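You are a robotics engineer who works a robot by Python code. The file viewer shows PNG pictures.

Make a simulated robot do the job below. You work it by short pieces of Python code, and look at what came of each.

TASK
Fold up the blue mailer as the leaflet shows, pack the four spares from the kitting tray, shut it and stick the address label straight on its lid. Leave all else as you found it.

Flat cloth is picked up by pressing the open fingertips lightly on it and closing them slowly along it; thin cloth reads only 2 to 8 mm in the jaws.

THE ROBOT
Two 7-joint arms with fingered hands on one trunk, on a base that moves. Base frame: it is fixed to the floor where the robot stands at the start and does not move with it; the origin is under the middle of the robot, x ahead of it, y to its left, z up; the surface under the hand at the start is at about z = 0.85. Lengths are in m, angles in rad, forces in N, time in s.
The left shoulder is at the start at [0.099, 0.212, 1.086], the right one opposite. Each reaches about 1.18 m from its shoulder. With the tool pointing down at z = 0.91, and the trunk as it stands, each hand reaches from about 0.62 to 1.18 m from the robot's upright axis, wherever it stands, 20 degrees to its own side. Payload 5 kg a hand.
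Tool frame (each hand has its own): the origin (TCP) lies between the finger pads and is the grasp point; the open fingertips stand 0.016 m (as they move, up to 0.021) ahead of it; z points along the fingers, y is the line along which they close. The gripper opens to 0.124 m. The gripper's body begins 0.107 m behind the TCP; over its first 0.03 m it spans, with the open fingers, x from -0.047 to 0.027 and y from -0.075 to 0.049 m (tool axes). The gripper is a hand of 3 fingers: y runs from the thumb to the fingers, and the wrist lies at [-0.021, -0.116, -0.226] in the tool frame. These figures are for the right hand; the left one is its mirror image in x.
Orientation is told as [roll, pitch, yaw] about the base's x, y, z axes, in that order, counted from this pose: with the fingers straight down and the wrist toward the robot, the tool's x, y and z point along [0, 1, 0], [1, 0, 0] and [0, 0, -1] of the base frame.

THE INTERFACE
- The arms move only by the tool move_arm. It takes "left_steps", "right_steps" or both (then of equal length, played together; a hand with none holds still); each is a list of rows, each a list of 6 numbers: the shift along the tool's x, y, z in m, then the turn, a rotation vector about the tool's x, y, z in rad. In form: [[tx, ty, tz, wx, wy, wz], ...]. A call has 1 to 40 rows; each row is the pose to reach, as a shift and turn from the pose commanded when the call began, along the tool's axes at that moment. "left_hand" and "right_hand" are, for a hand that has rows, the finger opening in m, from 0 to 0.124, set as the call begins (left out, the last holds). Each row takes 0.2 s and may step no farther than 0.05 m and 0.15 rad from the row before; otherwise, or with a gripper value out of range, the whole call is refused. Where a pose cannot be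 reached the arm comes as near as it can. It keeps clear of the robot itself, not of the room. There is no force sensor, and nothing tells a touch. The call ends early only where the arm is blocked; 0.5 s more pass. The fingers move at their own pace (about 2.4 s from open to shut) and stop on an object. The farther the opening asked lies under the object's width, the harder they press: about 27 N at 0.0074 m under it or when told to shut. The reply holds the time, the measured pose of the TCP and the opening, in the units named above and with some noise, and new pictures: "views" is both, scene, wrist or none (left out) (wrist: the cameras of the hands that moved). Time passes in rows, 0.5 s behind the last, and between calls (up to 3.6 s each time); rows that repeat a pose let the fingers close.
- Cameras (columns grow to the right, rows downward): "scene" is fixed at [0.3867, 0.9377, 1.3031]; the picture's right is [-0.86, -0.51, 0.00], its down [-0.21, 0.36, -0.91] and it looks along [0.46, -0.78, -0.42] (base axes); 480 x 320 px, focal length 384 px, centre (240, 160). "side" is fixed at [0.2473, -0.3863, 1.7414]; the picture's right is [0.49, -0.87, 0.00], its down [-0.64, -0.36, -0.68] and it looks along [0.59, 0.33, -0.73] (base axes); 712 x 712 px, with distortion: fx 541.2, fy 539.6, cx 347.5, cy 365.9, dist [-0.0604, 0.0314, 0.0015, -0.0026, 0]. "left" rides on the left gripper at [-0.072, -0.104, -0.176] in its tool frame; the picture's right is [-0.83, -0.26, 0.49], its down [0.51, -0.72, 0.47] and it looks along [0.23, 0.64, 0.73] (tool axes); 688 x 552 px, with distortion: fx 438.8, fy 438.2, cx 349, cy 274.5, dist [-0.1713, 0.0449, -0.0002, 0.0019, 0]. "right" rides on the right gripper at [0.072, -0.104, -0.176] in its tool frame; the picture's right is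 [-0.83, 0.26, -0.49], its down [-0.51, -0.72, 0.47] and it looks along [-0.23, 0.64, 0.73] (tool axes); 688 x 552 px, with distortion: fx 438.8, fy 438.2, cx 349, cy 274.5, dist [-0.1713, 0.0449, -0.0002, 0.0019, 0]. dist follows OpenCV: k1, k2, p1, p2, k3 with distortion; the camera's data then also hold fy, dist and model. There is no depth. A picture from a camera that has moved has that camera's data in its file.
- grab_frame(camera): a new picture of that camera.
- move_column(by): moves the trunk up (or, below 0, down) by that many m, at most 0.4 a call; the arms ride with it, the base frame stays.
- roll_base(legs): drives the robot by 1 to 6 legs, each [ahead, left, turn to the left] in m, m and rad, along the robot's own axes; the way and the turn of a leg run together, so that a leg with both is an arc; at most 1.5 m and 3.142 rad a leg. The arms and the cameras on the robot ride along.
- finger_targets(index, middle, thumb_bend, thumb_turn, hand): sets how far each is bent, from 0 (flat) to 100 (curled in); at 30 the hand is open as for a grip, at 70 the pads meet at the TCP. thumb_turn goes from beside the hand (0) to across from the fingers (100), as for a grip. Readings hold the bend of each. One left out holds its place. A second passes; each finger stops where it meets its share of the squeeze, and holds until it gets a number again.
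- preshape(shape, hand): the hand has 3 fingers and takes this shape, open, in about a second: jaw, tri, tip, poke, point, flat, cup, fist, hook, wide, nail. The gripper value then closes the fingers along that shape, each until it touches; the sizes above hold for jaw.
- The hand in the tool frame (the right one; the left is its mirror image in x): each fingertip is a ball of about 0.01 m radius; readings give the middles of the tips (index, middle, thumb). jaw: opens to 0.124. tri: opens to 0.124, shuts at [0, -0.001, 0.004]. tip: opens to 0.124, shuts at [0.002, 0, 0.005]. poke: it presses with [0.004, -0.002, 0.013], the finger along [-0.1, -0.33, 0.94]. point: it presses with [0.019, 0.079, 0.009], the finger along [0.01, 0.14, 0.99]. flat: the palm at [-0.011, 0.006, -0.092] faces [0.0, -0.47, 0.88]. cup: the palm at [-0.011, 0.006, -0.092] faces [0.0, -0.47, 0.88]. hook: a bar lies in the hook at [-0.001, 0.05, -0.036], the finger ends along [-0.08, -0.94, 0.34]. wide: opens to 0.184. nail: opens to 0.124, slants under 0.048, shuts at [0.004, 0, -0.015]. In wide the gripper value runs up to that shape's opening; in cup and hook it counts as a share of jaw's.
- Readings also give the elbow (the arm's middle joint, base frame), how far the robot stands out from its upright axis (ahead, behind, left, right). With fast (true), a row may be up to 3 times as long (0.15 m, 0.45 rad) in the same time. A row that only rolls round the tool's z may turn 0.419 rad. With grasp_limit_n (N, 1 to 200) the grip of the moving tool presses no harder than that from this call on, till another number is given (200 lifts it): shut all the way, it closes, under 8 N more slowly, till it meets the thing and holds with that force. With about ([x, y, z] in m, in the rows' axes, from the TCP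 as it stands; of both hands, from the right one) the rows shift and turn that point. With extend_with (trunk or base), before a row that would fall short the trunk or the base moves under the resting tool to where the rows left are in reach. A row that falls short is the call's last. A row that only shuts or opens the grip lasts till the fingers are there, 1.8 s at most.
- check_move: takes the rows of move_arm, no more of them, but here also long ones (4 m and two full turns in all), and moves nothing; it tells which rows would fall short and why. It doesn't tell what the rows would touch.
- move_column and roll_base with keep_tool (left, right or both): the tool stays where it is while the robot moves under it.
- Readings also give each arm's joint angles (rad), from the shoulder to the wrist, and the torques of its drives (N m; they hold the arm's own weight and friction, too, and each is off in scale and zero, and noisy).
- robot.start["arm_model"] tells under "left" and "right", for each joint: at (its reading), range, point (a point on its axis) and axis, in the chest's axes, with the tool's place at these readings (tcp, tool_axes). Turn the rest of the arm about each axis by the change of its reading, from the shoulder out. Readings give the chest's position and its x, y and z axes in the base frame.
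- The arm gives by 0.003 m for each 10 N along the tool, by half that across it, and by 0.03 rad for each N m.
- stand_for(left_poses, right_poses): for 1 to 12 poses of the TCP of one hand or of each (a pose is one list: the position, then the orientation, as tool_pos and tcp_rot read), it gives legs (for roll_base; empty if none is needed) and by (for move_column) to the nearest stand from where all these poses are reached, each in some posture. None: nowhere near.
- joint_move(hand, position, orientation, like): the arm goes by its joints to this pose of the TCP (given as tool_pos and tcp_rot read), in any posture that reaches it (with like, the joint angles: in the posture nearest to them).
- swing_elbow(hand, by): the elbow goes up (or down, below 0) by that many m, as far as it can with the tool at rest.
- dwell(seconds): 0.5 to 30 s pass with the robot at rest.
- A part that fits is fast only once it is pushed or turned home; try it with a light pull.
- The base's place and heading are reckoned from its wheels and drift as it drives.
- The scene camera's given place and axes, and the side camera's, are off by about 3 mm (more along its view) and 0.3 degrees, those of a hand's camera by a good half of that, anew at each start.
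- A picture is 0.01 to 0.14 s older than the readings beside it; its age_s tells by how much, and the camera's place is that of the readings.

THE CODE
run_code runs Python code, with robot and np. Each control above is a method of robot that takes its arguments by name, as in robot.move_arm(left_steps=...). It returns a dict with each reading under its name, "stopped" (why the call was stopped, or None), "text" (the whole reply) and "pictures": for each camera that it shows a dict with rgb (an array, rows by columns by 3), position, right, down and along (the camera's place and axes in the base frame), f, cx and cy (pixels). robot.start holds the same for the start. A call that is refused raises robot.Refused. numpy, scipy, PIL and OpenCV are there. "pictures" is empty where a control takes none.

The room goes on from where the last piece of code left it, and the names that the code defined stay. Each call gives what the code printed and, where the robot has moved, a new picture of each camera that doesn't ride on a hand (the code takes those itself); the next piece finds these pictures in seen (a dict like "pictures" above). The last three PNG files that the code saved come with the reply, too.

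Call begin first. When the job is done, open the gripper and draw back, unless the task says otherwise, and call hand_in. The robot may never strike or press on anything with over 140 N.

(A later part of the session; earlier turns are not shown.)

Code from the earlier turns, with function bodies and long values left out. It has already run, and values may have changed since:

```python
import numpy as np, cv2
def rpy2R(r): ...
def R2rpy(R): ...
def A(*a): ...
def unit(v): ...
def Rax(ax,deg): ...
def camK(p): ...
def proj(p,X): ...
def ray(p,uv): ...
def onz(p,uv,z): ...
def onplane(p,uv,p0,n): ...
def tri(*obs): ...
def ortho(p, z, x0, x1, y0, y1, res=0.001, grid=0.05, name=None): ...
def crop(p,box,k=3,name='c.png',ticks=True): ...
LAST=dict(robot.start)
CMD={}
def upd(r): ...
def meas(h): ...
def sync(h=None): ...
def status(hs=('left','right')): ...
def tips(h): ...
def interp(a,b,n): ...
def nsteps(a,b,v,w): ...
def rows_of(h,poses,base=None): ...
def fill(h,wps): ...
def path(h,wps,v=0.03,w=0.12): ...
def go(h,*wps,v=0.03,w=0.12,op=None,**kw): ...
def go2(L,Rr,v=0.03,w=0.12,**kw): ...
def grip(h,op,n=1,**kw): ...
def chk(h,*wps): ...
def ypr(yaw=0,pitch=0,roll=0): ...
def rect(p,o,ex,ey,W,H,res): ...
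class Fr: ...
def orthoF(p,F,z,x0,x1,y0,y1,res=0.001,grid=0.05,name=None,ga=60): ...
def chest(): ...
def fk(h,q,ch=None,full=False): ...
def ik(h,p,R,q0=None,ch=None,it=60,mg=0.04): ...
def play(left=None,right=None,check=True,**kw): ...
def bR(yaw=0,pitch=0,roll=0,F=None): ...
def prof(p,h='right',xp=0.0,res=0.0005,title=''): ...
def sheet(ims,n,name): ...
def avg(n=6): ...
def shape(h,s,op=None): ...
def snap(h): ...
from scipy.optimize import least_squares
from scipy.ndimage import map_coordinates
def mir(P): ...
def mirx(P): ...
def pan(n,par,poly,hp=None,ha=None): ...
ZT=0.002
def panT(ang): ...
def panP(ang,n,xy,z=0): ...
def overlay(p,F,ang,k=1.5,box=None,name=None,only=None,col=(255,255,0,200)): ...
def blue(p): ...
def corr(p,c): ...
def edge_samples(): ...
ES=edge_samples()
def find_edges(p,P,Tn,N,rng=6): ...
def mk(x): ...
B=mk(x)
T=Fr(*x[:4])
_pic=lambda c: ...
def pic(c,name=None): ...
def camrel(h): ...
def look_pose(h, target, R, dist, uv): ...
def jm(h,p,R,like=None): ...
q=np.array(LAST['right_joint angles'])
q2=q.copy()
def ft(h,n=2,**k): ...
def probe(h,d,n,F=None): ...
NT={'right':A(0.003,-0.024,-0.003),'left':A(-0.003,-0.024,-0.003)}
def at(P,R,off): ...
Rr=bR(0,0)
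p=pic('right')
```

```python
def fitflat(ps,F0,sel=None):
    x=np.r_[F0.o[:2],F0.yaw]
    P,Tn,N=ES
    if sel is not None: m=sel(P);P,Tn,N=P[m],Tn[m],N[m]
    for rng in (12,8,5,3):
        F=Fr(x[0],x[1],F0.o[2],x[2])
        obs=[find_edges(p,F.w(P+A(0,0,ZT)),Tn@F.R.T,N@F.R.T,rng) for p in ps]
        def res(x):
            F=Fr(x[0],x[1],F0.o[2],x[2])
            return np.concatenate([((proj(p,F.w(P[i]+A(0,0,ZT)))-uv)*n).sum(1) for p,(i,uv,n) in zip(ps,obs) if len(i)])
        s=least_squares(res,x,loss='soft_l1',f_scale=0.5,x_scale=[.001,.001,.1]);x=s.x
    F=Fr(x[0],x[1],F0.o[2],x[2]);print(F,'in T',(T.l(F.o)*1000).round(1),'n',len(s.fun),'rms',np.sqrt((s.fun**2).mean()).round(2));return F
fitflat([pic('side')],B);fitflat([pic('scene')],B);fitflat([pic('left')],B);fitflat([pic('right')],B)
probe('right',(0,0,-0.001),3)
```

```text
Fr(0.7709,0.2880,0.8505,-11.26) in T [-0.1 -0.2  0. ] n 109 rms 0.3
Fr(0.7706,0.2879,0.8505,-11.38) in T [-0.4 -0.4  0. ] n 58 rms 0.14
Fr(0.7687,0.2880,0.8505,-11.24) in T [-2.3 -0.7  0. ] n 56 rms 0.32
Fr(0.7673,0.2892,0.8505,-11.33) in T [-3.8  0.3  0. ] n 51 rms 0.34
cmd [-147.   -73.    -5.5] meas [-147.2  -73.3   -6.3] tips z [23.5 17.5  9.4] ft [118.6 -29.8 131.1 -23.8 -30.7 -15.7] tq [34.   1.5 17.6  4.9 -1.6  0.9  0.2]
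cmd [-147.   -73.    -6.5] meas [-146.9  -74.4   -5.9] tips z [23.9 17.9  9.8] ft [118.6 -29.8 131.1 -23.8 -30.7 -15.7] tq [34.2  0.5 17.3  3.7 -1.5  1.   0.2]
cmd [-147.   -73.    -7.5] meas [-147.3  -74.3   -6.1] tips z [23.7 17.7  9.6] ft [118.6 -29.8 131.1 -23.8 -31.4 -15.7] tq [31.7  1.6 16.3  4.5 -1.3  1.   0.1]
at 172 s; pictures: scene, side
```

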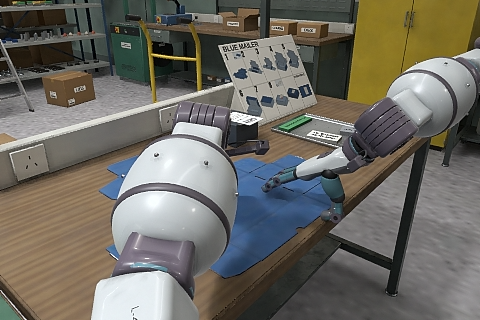

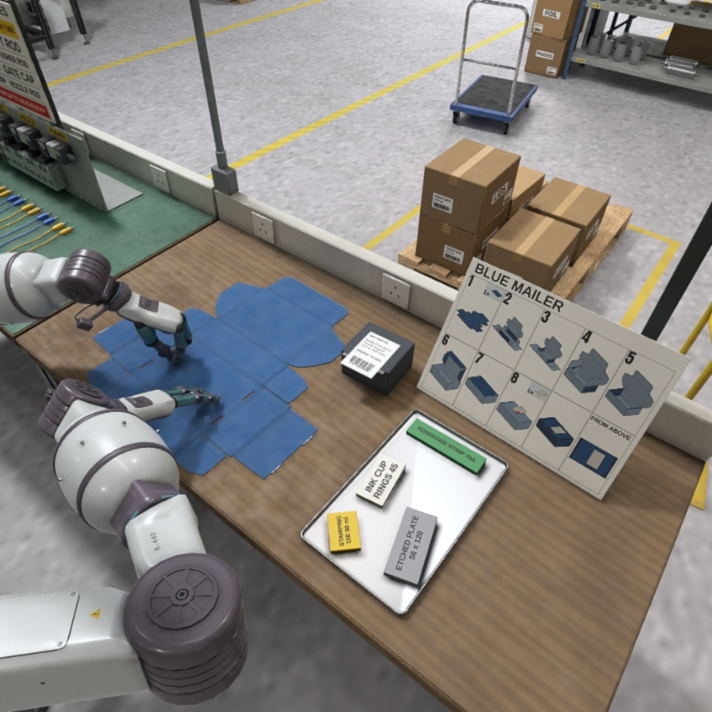

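```python
probe('right',B.R@A(0.003,0,0),5)
p=pic('right'); a=overlay(p,B,{},2,(100,200,560,552))
go('right',CMD['right'][0]+B.R@A(0.002,0,0.015),v=0.004)
p=pic('right'); b=overlay(p,B,{},2,(100,200,560,552))
sheet([a,b],1,'a.png')
crop(pic('scene'),(200,130,400,290),5,'b.png')
```

```text
cmd [-144.   -73.    -7.5] meas [-145.   -73.2   -5.5] tips z [24.2 18.2 10.2] ft [118.6 -29.8 131.1 -23.8 -31.4 -15.7] tq [32.5  1.  17.3  3.9 -1.4  1.   0.2]
cmd [-141.   -73.    -7.5] meas [-140.8  -73.9   -5.7] tips z [23.6 17.6 10.1] ft [118.6 -29.8 131.1 -23.8 -31.4 -15.7] tq [32.6  1.2 16.9  3.7 -1.3  0.9  0.2]
cmd [-138.   -73.    -7.5] meas [-139.   -73.3   -5.2] tips z [24.1 18.1 10.7] ft [118.6 -29.8 131.1 -23.8 -31.7 -15.8] tq [32.8  1.8 16.4  1.9 -1.7  0.7  0. ]
cmd [-135.   -73.    -7.5] meas [-136.8  -73.9   -5.5] tips z [23.8 17.8  9.6] ft [118.6 -29.8 131.1 -23.8 -34.5 -15. ] tq [33.2  2.2 17.1  1.9 -2.1  0.7  0.2]
cmd [-132.   -73.    -7.5] meas [-134.1  -73.4   -5.4] tips z [23.9 17.9  9.7] ft [118.6 -29.8 131.1 -23.8 -34.5 -15. ] tq [33.   2.1 16.9  1.3 -2.1  0.7  0.1]
right p [0.6291 0.2413 0.8573] rpy [  0.    0.  -11.3] err mm [-0.2 -0.8 -0.7] deg [0. 0. 0.] op 0.1362 bend [0.0, 0.0, 36.0, 100.0] q [ 2.08  0.8  -1.75  2.2   0.77 -1.36  1.54]
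at 177 s; pictures: scene, side, a.png, b.png
```

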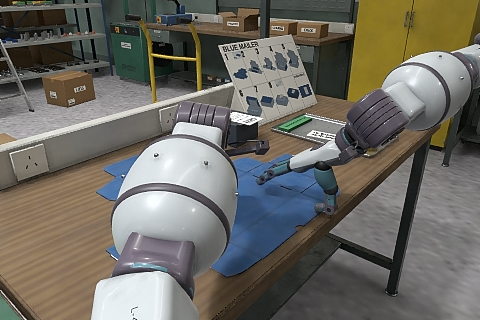

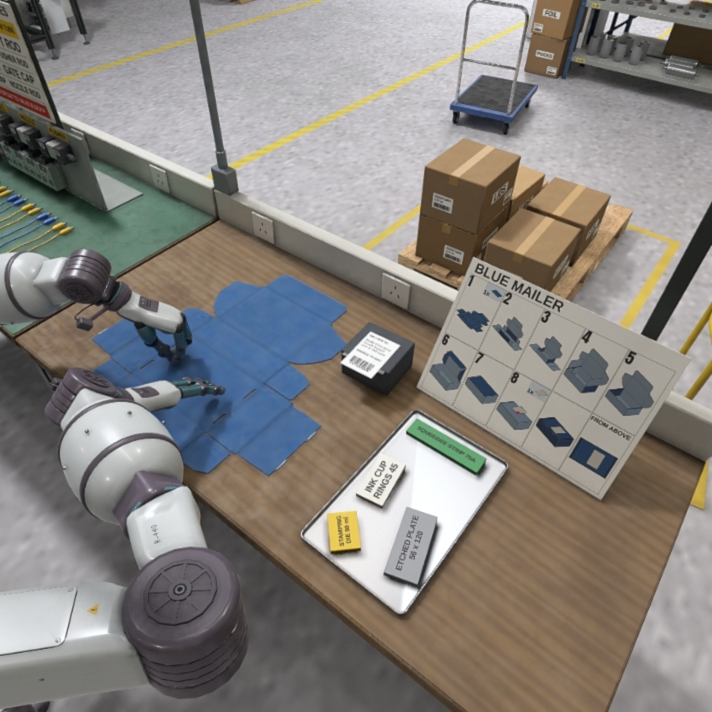

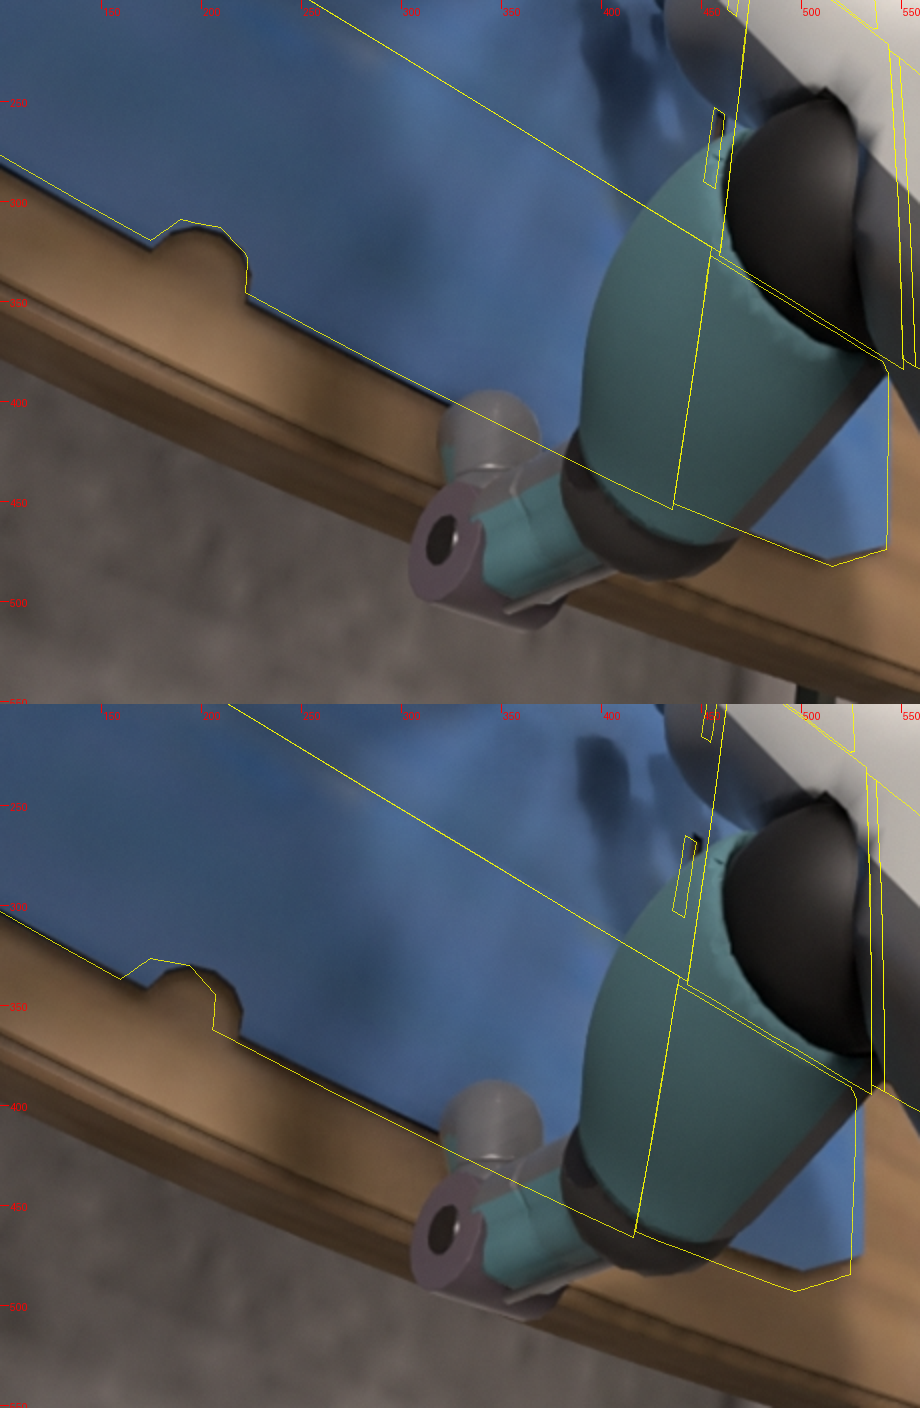

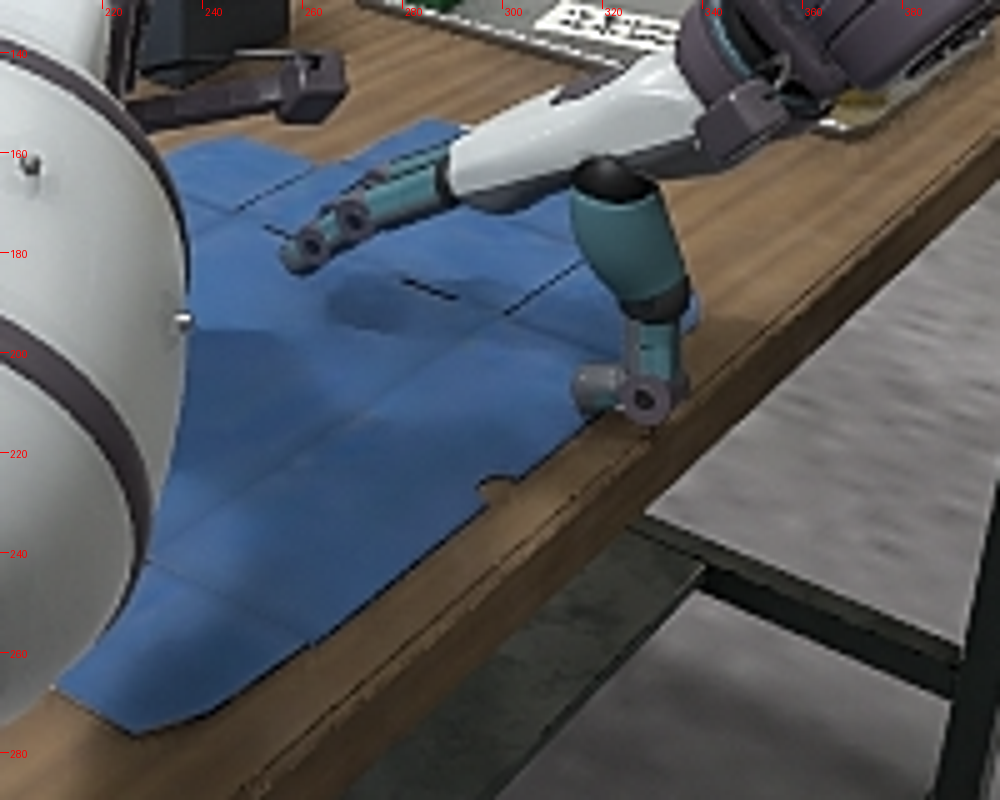

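```python
go('right',CMD['right'][0]+B.R@A(-0.02,0,0.02))
go('left',CMD['left'][0]+A(0,0,0.03),op=0.09)
B=fitflat([pic('side'),pic('scene')],Fr(0.776,0.287,0.8505,-9.3))
upd(robot.dwell(seconds=1)); print(LAST['left_fingertips'])
go('left',(B.w(0.02,0.05,0.04),bR(-70,0)),(B.w(0.02,0.05,0.024),None))
probe('left',(0,0,-0.002),5)
```

```text
right p [0.609  0.2458 0.8788] rpy [  0.1  -0.1 -11.3] err mm [-0.7 -0.2  0.8] deg [ 0.1 -0.1  0. ] op 0.1361 bend [0.0, 0.0, 36.0, 100.0] q [ 2.09  0.82 -1.73  2.26  0.79 -1.4   1.55]
left p [0.7873 0.3687 0.8938] rpy [ -0.2   0.2 -51.3] err mm [ 0.6  2.  -0.7] deg [0.1 0.3 0. ] op 0.0622 bend [43.0, 45.0, 47.0, 99.0] q [ 1.66  0.68 -1.05  1.77  1.1  -1.21  0.26]
Fr(0.7747,0.2872,0.8505,-9.86) in T [ 3.7 -0.3  0. ] n 171 rms 0.25
[[-0.0097, 0.0534, 0.0051], [0.0154, 0.055, 0.005], [0.0005, -0.056, 0.0039]]
left p [0.8042 0.3366 0.8745] rpy [ -0.2   0.2 -81.2] err mm [1.3 3.5 0. ] deg [0.1 0.2 0. ] op 0.0901 bend [41.0, 41.0, 41.0, 99.0] q [ 1.68  0.57 -1.05  1.51  1.44 -1.22 -0.44]
cmd [22.5 50.2 22. ] meas [24.4 51.6 21.5] tips z [16.3 16.3 17.8] ft [ 53.4   5.1  55.    5.  -56.    3.9] tq [50.9  4.  20.7  9.6  1.   1.2 -0.8]
cmd [22.5 50.2 20. ] meas [22.4 50.5 20.1] tips z [14.9 14.9 16.4] ft [ 53.4   5.1  55.    5.  -56.    3.9] tq [50.3  4.  19.4  8.6  0.9  1.2 -0.9]
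cmd [22.5 50.2 18. ] meas [23.3 51.7 17.7] tips z [12.6 14.4 13.8] ft [ 53.4   5.1  55.5   3.3 -56.    3.9] tq [48.5  4.4 18.4  9.   1.   0.8 -0.8]
cmd [22.5 50.2 16. ] meas [23.4 51.3 17.8] tips z [13.  12.1 13.6] ft [ 53.4   5.1  55.6   6.  -56.    3.9] tq [45.1  5.  16.3  8.7  0.6  0.2 -0.8]
cmd [22.5 50.2 14. ] meas [22.1 51.  18.5] tips z [13.8 14.3 14.2] ft [ 53.4   5.1  54.2   4.7 -56.    3.9] tq [42.5  5.5 14.1  7.9  0.4 -0.1 -0.9]
at 183 s; pictures: scene, side
```

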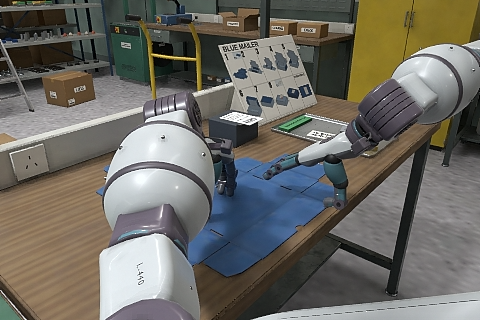

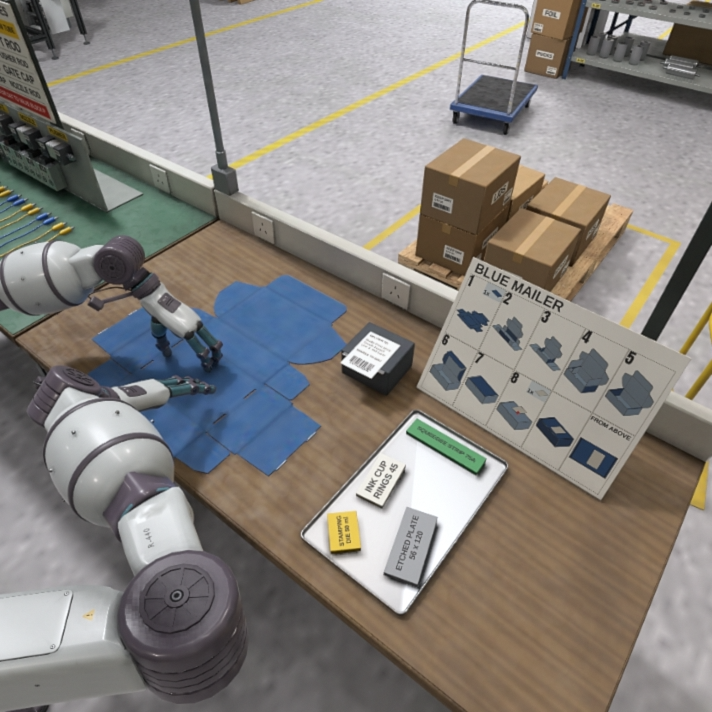

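```python
Rr=bR(0,0,F=B)
go('right',at(B.w(-0.170,-0.05,0.02),Rr,NT['right']),at(B.w(-0.170,-0.05,-0.003),Rr,NT['right']),v=0.01)
probe('right',(0,0,-0.002),2,B)
probe('right',B.R@A(0.003,0,0),5,B)
p=pic('left'); a=crop(p,(388,200,688,500),3,None)
go('right',CMD['right'][0]+B.R@A(0.001,0,0.016),v=0.003)
p=pic('left'); b=crop(p,(388,200,688,500),3,None)
sheet([a,b],2,'a.png')
crop(pic('scene'),(200,130,400,290),5,'b.png');print(LAST['right_fingertips'])
```

```text
right p [0.6218 0.2608 0.845 ] rpy [ -0.2  -0.1 -10.1] err mm [0.1 0.8 0.5] deg [-0.2 -0.  -0.2] op 0.1358 bend [0.0, 0.0, 36.0, 100.0] q [ 2.05  0.77 -1.76  2.2   0.73 -1.36  1.57]
cmd [-146.  -53.   -8.] meas [-146.5  -52.3   -5.8] tips z [24.3 18.4 10. ] ft [118.6 -29.8 131.1 -23.8 -31.2 -15.9] tq [31.8  2.4 16.2  3.7 -1.3  0.6  0.1]
cmd [-146.  -53.  -10.] meas [-146.1  -52.1   -5.9] tips z [24.  18.1  9.7] ft [118.6 -29.8 131.1 -23.8 -30.5 -15.6] tq [30.8  0.8 15.3  3.  -1.2  0.8  0.1]
cmd [-143.  -53.  -10.] meas [-144.6  -52.1   -5.6] tips z [24.2 18.2 10.5] ft [118.6 -29.8 131.1 -23.8 -31.4 -16.1] tq [31.6  1.7 15.8  3.2 -1.3  0.9  0.1]
cmd [-140.  -53.  -10.] meas [-141.7  -52.2   -6.2] tips z [23.6 17.6  9.9] ft [118.6 -29.8 131.1 -23.8 -31.4 -16.1] tq [31.6  1.9 15.5  2.5 -1.5  0.9  0.1]
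cmd [-137.  -53.  -10.] meas [-138.1  -52.2   -6.1] tips z [23.2 17.2 10.1] ft [118.6 -29.8 131.1 -23.8 -31.4 -16.1] tq [31.7  2.4 15.   2.6 -1.7  0.8  0.2]
cmd [-134.  -53.  -10.] meas [-136.5  -52.2   -5.1] tips z [24.2 18.2 11. ] ft [118.6 -29.8 131.1 -23.8 -33.5 -16. ] tq [31.2  1.8 15.4  0.5 -2.   0.5  0.2]
cmd [-131.  -53.  -10.] meas [-135.2  -53.    -5.3] tips z [23.9 17.8 10.8] ft [118.6 -29.8 131.1 -23.8 -35.1 -15.9] tq [32.6  1.9 15.5 -0.2 -2.2  0.6  0.2]
right p [0.6363 0.2552 0.8548] rpy [ -0.2  -0.1 -10.1] err mm [-1.2 -2.1 -1.7] deg [-0.2 -0.1 -0.3] op 0.1389 bend [0.0, 0.0, 36.0, 100.0] q [ 2.08  0.76 -1.75  2.18  0.77 -1.35  1.54]
[[0.0155, 0.1186, -0.0298], [-0.0154, 0.1311, -0.0238], [0.003, -0.0341, -0.0161]]
at 191 s; pictures: scene, side, a.png, b.png
```

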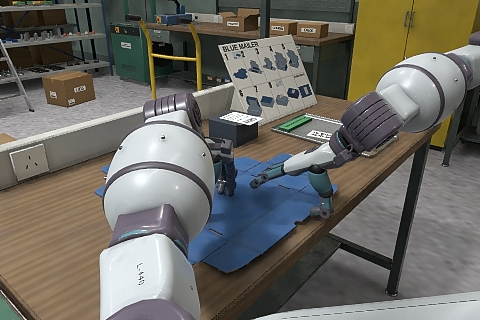

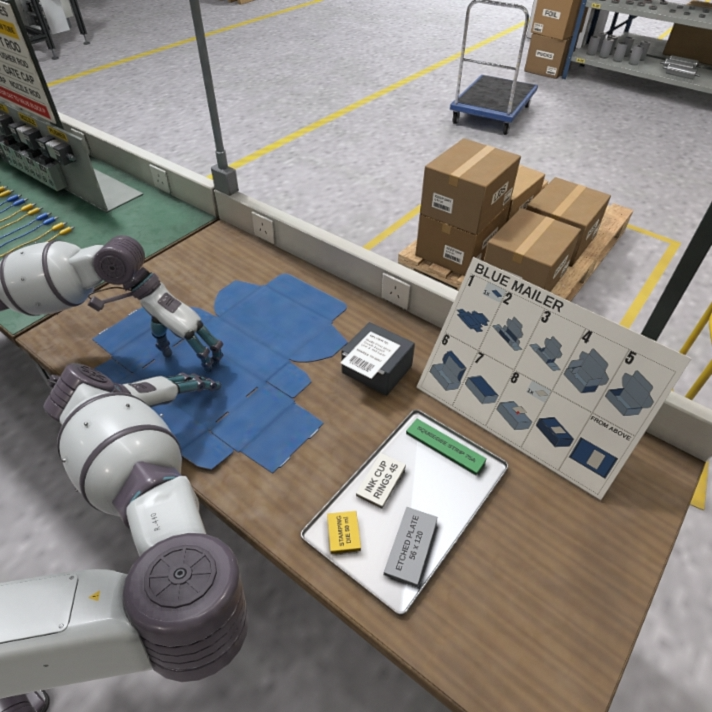

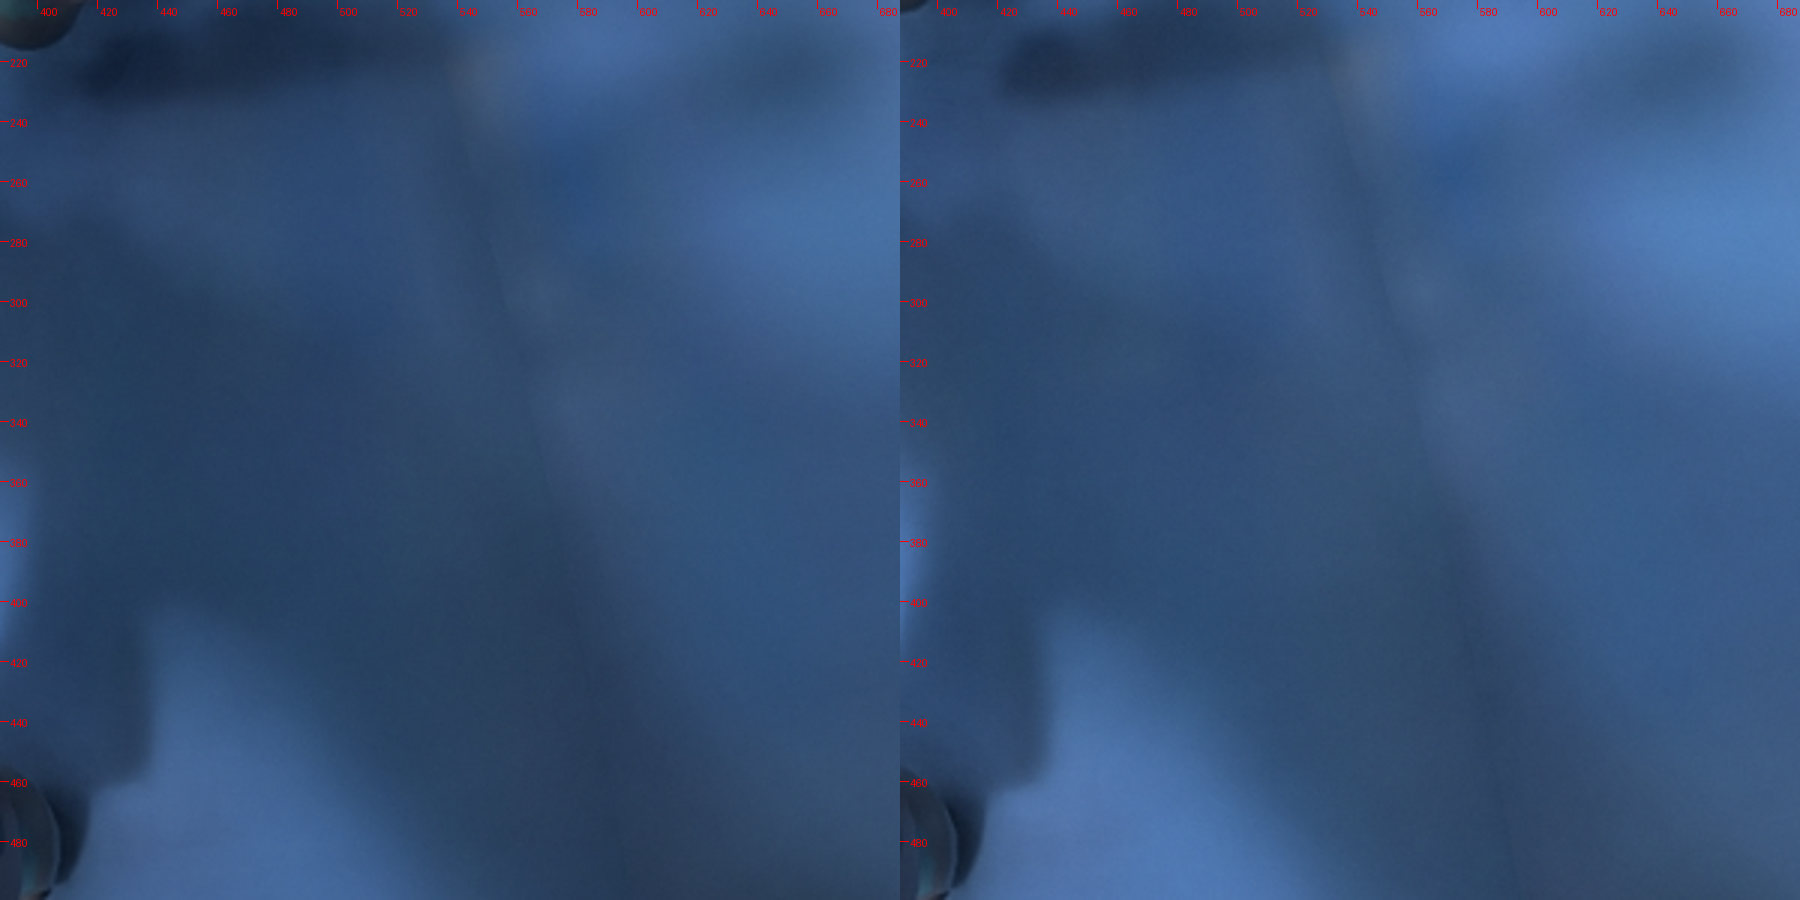

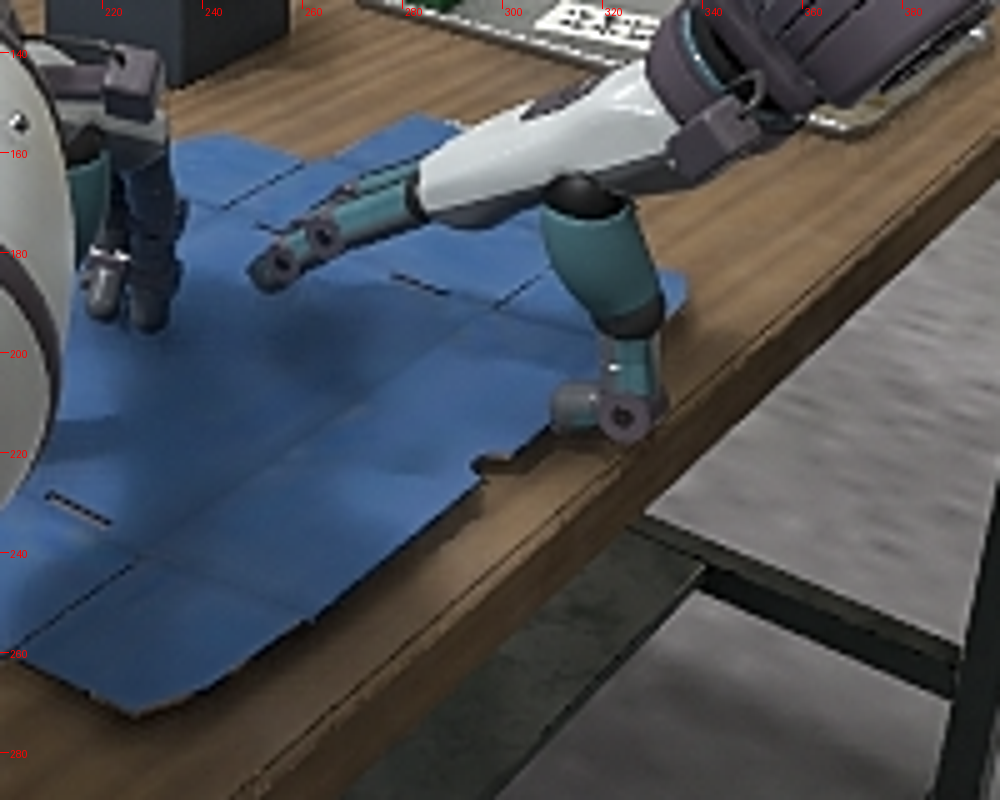

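```python
B=fitflat([pic('side'),pic('scene')],B,sel=lambda P:P[:,0]>-0.083)
n0=B.l(CMD['right'][0]+CMD['right'][1]@NT['right']);print(n0)
hx,hz=-0.082,-0.002
r0=np.hypot(n0[0]-hx,n0[2]-hz);a0=np.degrees(np.arctan2(n0[2]-hz,hx-n0[0]));print(r0,a0)
def arcF(a,r,y): return B.w(hx-r*np.cos(np.radians(a)),y,hz+r*np.sin(np.radians(a)))
ims=[]
for a1 in (25,50):
    play(right=[at(arcF(a,r0+0.002,n0[1]),Rr,NT['right']) for a in np.arange(a0+3,a1+.1,3)]);a0=a1
    print(LAST['right_fingertips'][2],LAST['right_joint torques'])
    ims.append(overlay(pic('scene'),B,{'F':a1},4,(180,130,400,290),only=['F','eFL','eFR']))
sheet(ims,1,'a.png');pic('right','b.png')
```

```text
Fr(0.7794,0.2863,0.8505,-9.02) in T [ 8.5 -0.3  0. ] n 112 rms 0.21
[-0.1595 -0.0475  0.009 ]
0.07829622341496076 8.076322316977013
right p [0.6405 0.2574 0.8768] rpy [ -0.1   0.  -10.1] err mm [-0.6  0.7 -0.2] deg [-0.1  0.  -0.3] op 0.1359 bend [0.0, 0.0, 36.0, 100.0] q [ 2.1   0.76 -1.73  2.18  0.81 -1.37  1.52]
[0.003, -0.0306, -0.0166] [36.03, 0.34, 18.52, 3.54, -1.43, 0.87, 0.19]
right p [0.6619 0.2535 0.9063] rpy [ -0.2   0.  -10.1] err mm [-0.1  0.1  0.2] deg [-0.2  0.  -0.3] op 0.1359 bend [0.0, 0.0, 36.0, 100.0] q [ 2.13  0.75 -1.7   2.13  0.87 -1.36  1.46]
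[0.003, -0.0306, -0.0166] [35.56, 1.05, 19.07, 2.41, -1.53, 1.16, 0.23]
at 194 s; pictures: scene, side, a.png, b.png
```

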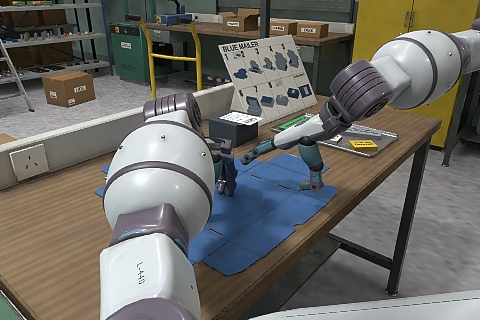

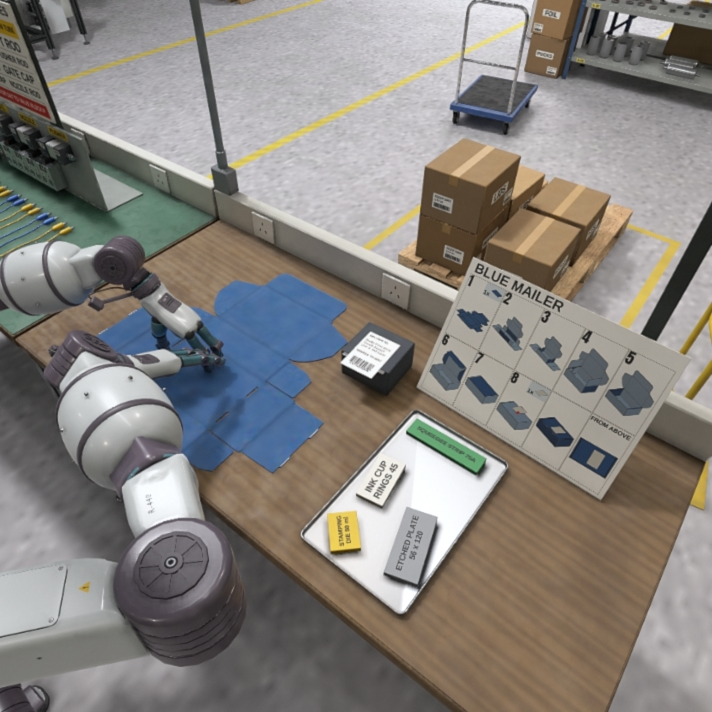

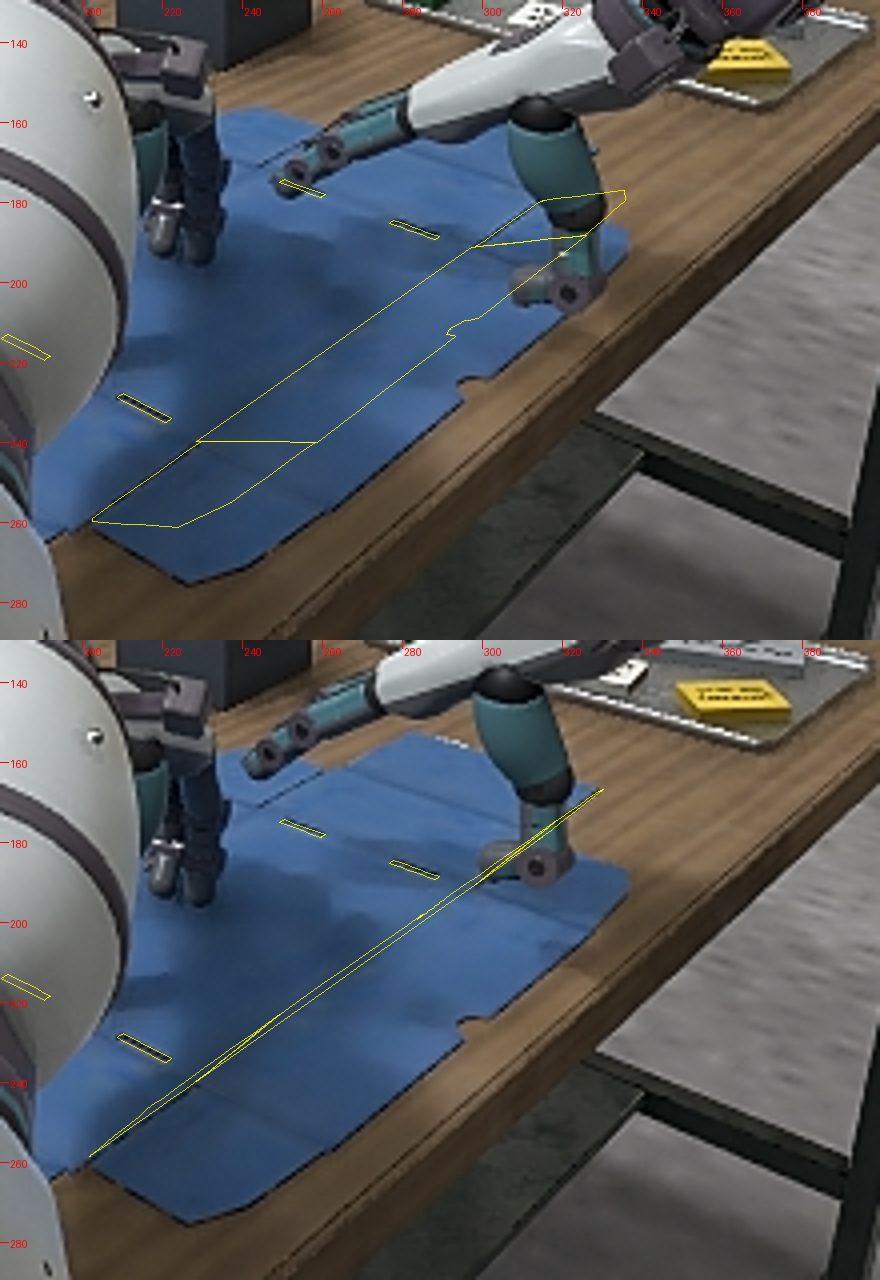

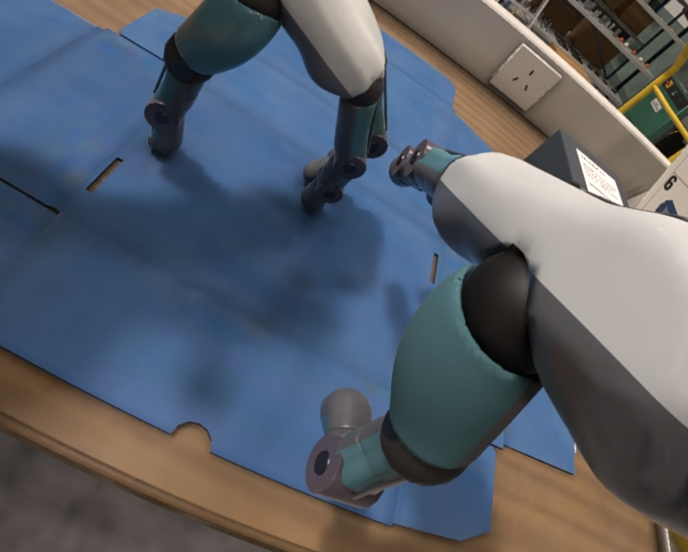

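```python
go('right',(T.w(-0.22,-0.25,0.16),bR(0,0)))
B=fitflat([pic('side'),pic('scene')],B)
def carry(h,F0,F1,dz=0):
    p,R=CMD[h];return (F1.w(F0.l(p))+A(0,0,dz),F1.R@F0.R.T@R)
o=T.w(-0.06,0.0,0);B1=Fr(*o,T.yaw)
go('left',CMD['left'][0]+A(0,0,0.001))
go('left',carry('left',B,B1),v=0.006,w=0.02)
B=fitflat([pic('side'),pic('scene')],B1);print(LAST['left_joint torques'])
```

```text
right p [0.5045 0.087  1.0107] rpy [  0.1  -0.3 -11.3] err mm [-1.9  0.9  0.2] deg [ 0.1 -0.3  0. ] op 0.1358 bend [0.0, 0.0, 36.0, 100.0] q [ 2.3   1.32 -1.6   2.45  1.12 -1.36  1.19]
Fr(0.7794,0.2861,0.8505,-8.98) in T [ 8.6 -0.4  0. ] n 176 rms 0.24
left p [0.8034 0.3347 0.8686] rpy [  0.2  -0.6 -81. ] err mm [0.5 1.6 3.1] deg [-0.5 -0.3  0.3] op 0.0901 bend [41.0, 41.0, 41.0, 99.0] q [ 1.67  0.57 -1.06  1.52  1.45 -1.19 -0.45]
left p [0.7386 0.3468 0.8673] rpy [  0.2  -0.5 -83.2] err mm [1.  0.8 1.8] deg [-0.4 -0.2  0.4] op 0.0896 bend [41.0, 41.0, 42.0, 99.0] q [ 1.62  0.66 -1.05  1.72  1.42 -1.19 -0.36]
Fr(0.7320,0.2932,0.8505,-8.84) in T [-39.3  -2.7   0. ] n 46 rms 0.74
[40.05, 6.05, 15.07, 7.94, 1.06, -0.32, -0.96]
at 200 s; pictures: scene, side
```

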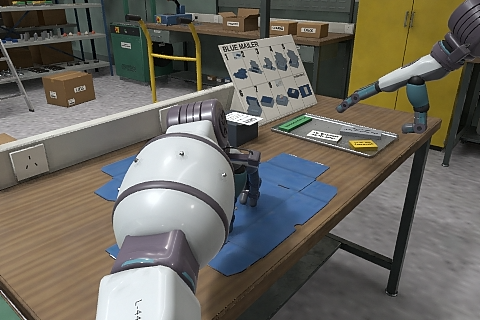

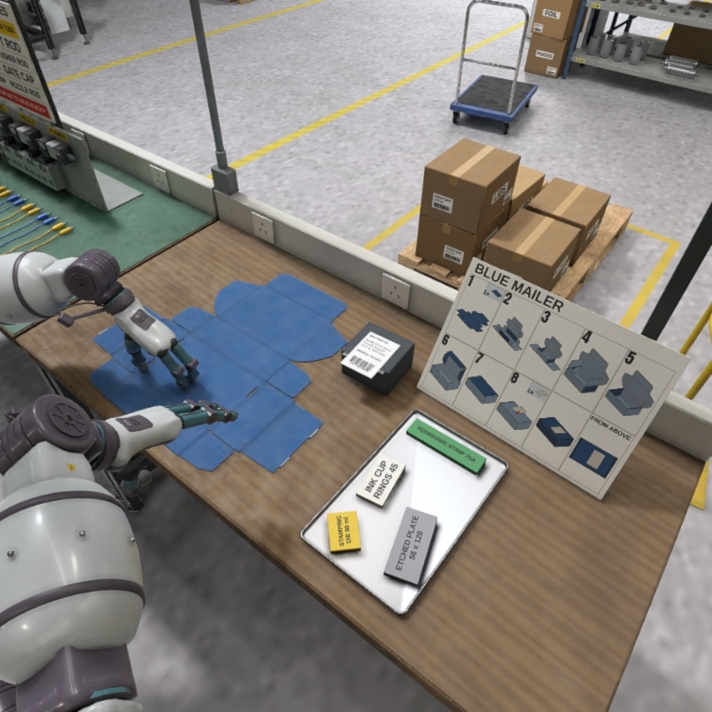

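```python
B=Fr(0.7794,0.2861,0.8505,-8.98)
go('left',CMD['left'][0]+A(0,0,0.05))
shape('left','wide'); print(LAST['left_fingertips'],LAST['left_bend'],LAST['left_opening'])
f=np.array(LAST['left_fingertips'])
fm=f[:2].mean(0); tilt=np.degrees(np.arctan2(fm[2]-f[2,2],fm[1]-f[2,1]));print(tilt)
Rl=bR(-75,-tilt,F=B); mid=(fm+f[2])/2
go('left',at(B.w(0.02,0.02,0.05),Rl,mid),at(B.w(0.02,0.02,0.018),Rl,mid))
probe('left',(0,0,-0.002),6,B)
```

```text
left p [0.7373 0.3476 0.9146] rpy [ -0.1   0.1 -83.4] err mm [-0.3  1.6 -0.9] deg [0.1 0.1 0.2] op 0.0897 bend [41.0, 41.0, 42.0, 99.0] q [ 1.69  0.65 -1.04  1.73  1.47 -1.25 -0.33]
[[-0.0098, 0.1008, -0.0194], [0.0149, 0.1014, -0.018], [0.0003, -0.1033, -0.0201]] [15.0, 16.0, 0.0, 100.0] 0.1832
0.39243070934086977
left p [0.801  0.3028 0.8487] rpy [ -0.3   0.2 -83.9] err mm [ 0.   1.4 -0.4] deg [0.5 0.4 0. ] op 0.1833 bend [15.0, 16.0, 0.0, 100.0] q [ 1.67  0.51 -1.08  1.46  1.44 -1.19 -0.49]
cmd [18.9 18.4 -3.4] meas [18.8 20.2 -4. ] tips z [15.2 13.6 16.4] ft [ 100.8  -19.4  101.4  -18.  -103.3  -20.1] tq [52.1  3.9 19.9 10.   1.   1.1 -0.7]
cmd [18.9 18.4 -5.4] meas [19.6 21.4 -5.1] tips z [14.3 12.7 15.1] ft [ 100.8  -19.4  101.4  -18.  -103.3  -20.1] tq [50.   3.4 19.   9.3  1.1  1.  -1. ]
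cmd [18.9 18.4 -7.4] meas [19.9 19.5 -7. ] tips z [13.3 12.5 12.2] ft [ 100.8  -19.4  102.4  -18.6 -103.3  -20.1] tq [49.3  4.5 17.1  9.8  1.   0.7 -0.9]
cmd [18.9 18.4 -9.4] meas [19.8 19.4 -7.3] tips z [13.2 12.4 12.2] ft [ 100.8  -19.4  101.7  -18.6 -103.8  -20.6] tq [47.5  4.3 16.8  9.   0.8  0.7 -0.8]
cmd [ 18.9  18.4 -11.4] meas [19.1 19.7 -8. ] tips z [12.6 12.4 11.4] ft [ 100.8  -19.4  101.9  -19.2 -103.8  -20.6] tq [44.2  3.9 14.   8.1  0.4  0.4 -1.1]
cmd [ 18.9  18.4 -13.4] meas [18.6 19.6 -8. ] tips z [12.6 12.2 10.8] ft [ 100.8  -19.4  102.9  -18.9 -102.3  -20. ] tq [42.6  3.9 13.2  7.3  0.2  0.5 -0.9]
at 207 s; pictures: scene, side
```

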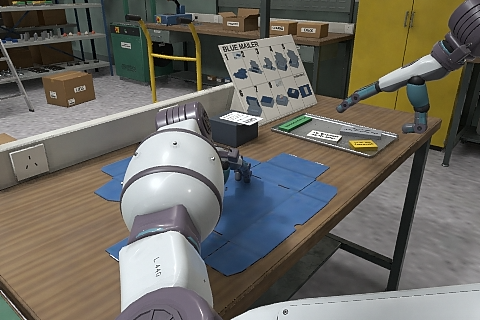

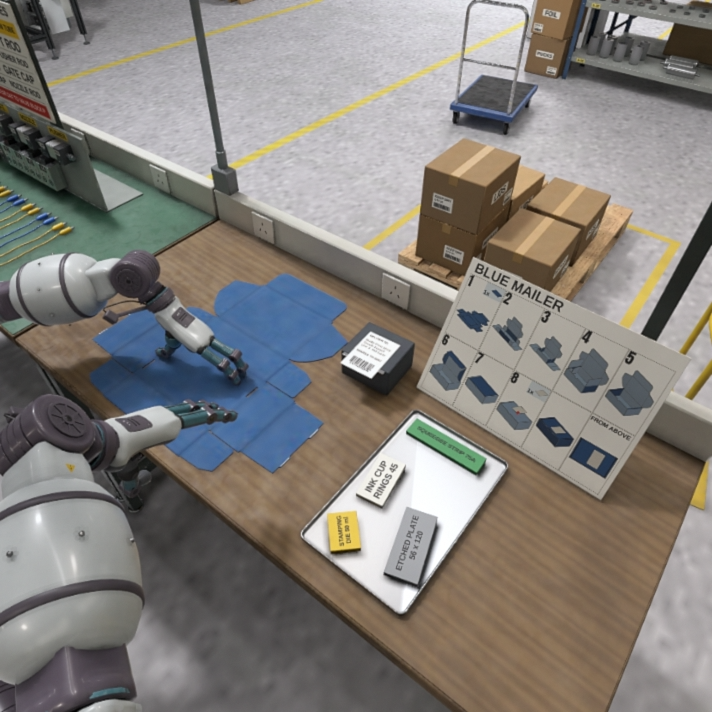

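```python
go('left',CMD['left'][0]+A(0,0,0.002),quiet=True)
go('left',carry('left',B,B1),v=0.006,w=0.02)
B=fitflat([pic('side'),pic('scene')],B1);print(LAST['left_joint torques'])
overlay(pic('side'),B,{},2.5,(50,240,400,540),'a.png')
```

```text
left p [0.7367 0.3155 0.8433] rpy [  0.1  -0.7 -86.1] err mm [2.3 1.2 4.2] deg [-0.3 -0.1  0.2] op 0.1831 bend [15.0, 16.0, 0.0, 100.0] q [ 1.61  0.6  -1.08  1.67  1.42 -1.17 -0.41]
Fr(0.7154,0.2941,0.8505,-5.52) in T [-55.8  -5.1   0. ] n 24 rms 0.65
[40.11, 5.94, 13.59, 6.97, 1.02, -0.41, -0.77]
at 211 s; pictures: scene, side, a.png
```

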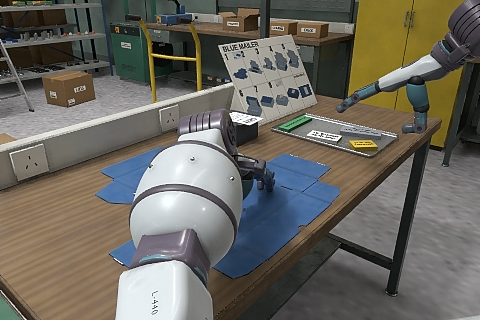

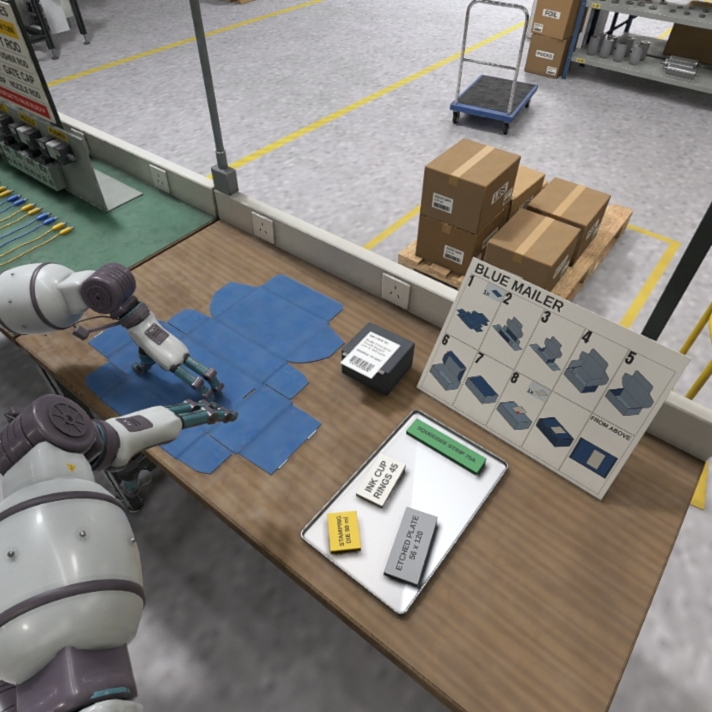

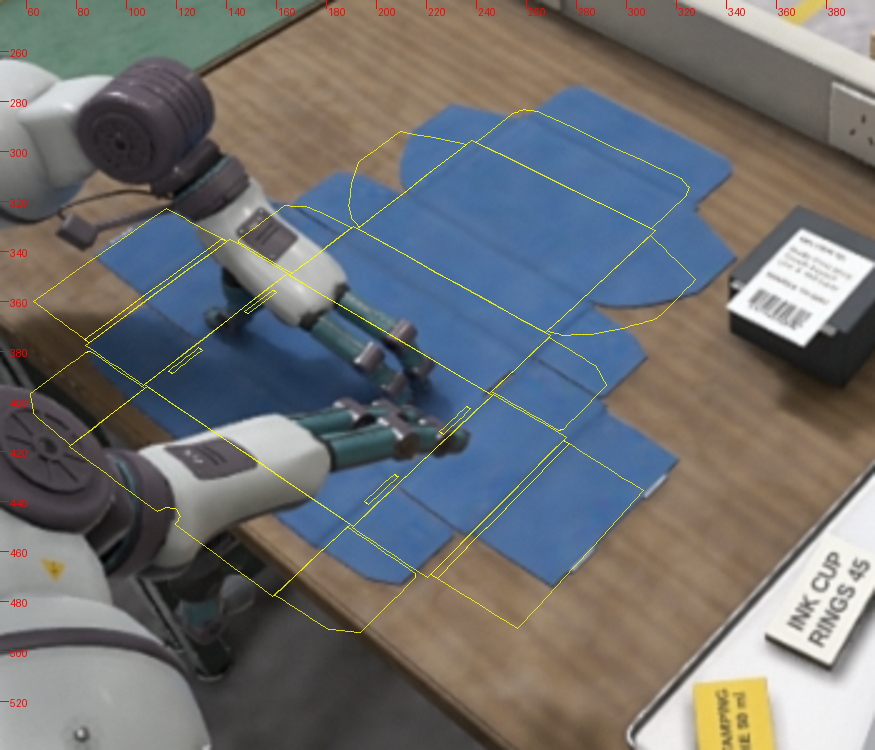

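```python
go('left',CMD['left'][0]+A(0,0,0.06))
go2([(T.w(0.06,0.27,0.12),bR(0,8))],[(T.w(0.06,-0.27,0.12),bR(0,8))])
shape('left','nail',0.046);shape('right','nail',0.046)
def fitflat2(ps,F0,sel=None,span=0.05):
    P,Tn,N=ES
    if sel is not None: m=sel(P);P,Tn,N=P[m],Tn[m],N[m]
    bs=[cv2.GaussianBlur(np.clip(blue(p),-20,60),(0,0),1.0) for p in ps];best=(-1e9,None)
    for dy in np.arange(-4,4.1,1):
      for a in np.arange(-span,span+1e-6,0.004):
        for b in np.arange(-span/2,span/2+1e-6,0.004):
            F=Fr(*F0.w(a,b,0),F0.yaw+dy);s=0
            for p,bl in zip(ps,bs):
                uv=proj(p,F.w(np.r_[P-N*0.004,P+N*0.004]+A(0,0,ZT)));v=map_coordinates(bl,[uv[:,1],uv[:,0]],order=0,cval=0)
                s+=(v[:len(P)]-v[len(P):]).sum()
            if s>best[0]: best=(s,F)
    return fitflat(ps,best[1],sel)
B=fitflat2([pic('side'),pic('scene')],T,span=0.03)
for h in ('left','right'):
    p=pic(h); fitflat([p],B); print(LAST[h+'_fingertips'])
```

```text
left p [0.7358 0.3146 0.8992] rpy [  0.   -0.2 -86.2] err mm [1.4 0.3 0.1] deg [0.2 0.  0.1] op 0.1831 bend [15.0, 16.0, 0.0, 100.0] q [ 1.68  0.6  -1.06  1.68  1.46 -1.24 -0.37]
left p [0.8843 0.541  0.9689] rpy [  0.1   8.1 -11. ] err mm [ 1.6 -0.3 -1.6] deg [0.1 0.1 0.3] op 0.1831 bend [14.0, 16.0, 0.0, 100.0] q [ 1.81  0.8  -1.04  1.6   1.03 -1.48  0.68]
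right p [0.7771 0.0129 0.9679] rpy [ -0.1   8.3 -11.3] err mm [ 0.1  1.2 -2.6] deg [-0.   0.3  0. ] op 0.1359 bend [0.0, 0.0, 36.0, 100.0] q [ 2.23  0.9  -1.66  1.61  1.29 -1.19  0.78]
Fr(0.7707,0.2885,0.8505,-8.14) in T [-0.4  0.2  0. ] n 209 rms 0.22
Fr(0.7697,0.2886,0.8505,-8.32) in T [-1.4  0.1  0. ] n 51 rms 0.75
[[-0.0027, 0.0335, -0.0141], [0.0131, -0.004, -0.0566], [-0.0034, -0.0346, -0.016]]
Fr(0.7675,0.2876,0.8505,-7.94) in T [-3.4 -1.3  0. ] n 52 rms 0.65
[[0.0032, 0.0332, -0.0154], [-0.0133, -0.0044, -0.0575], [0.0025, -0.034, -0.0155]]
at 224 s; pictures: scene, side
```

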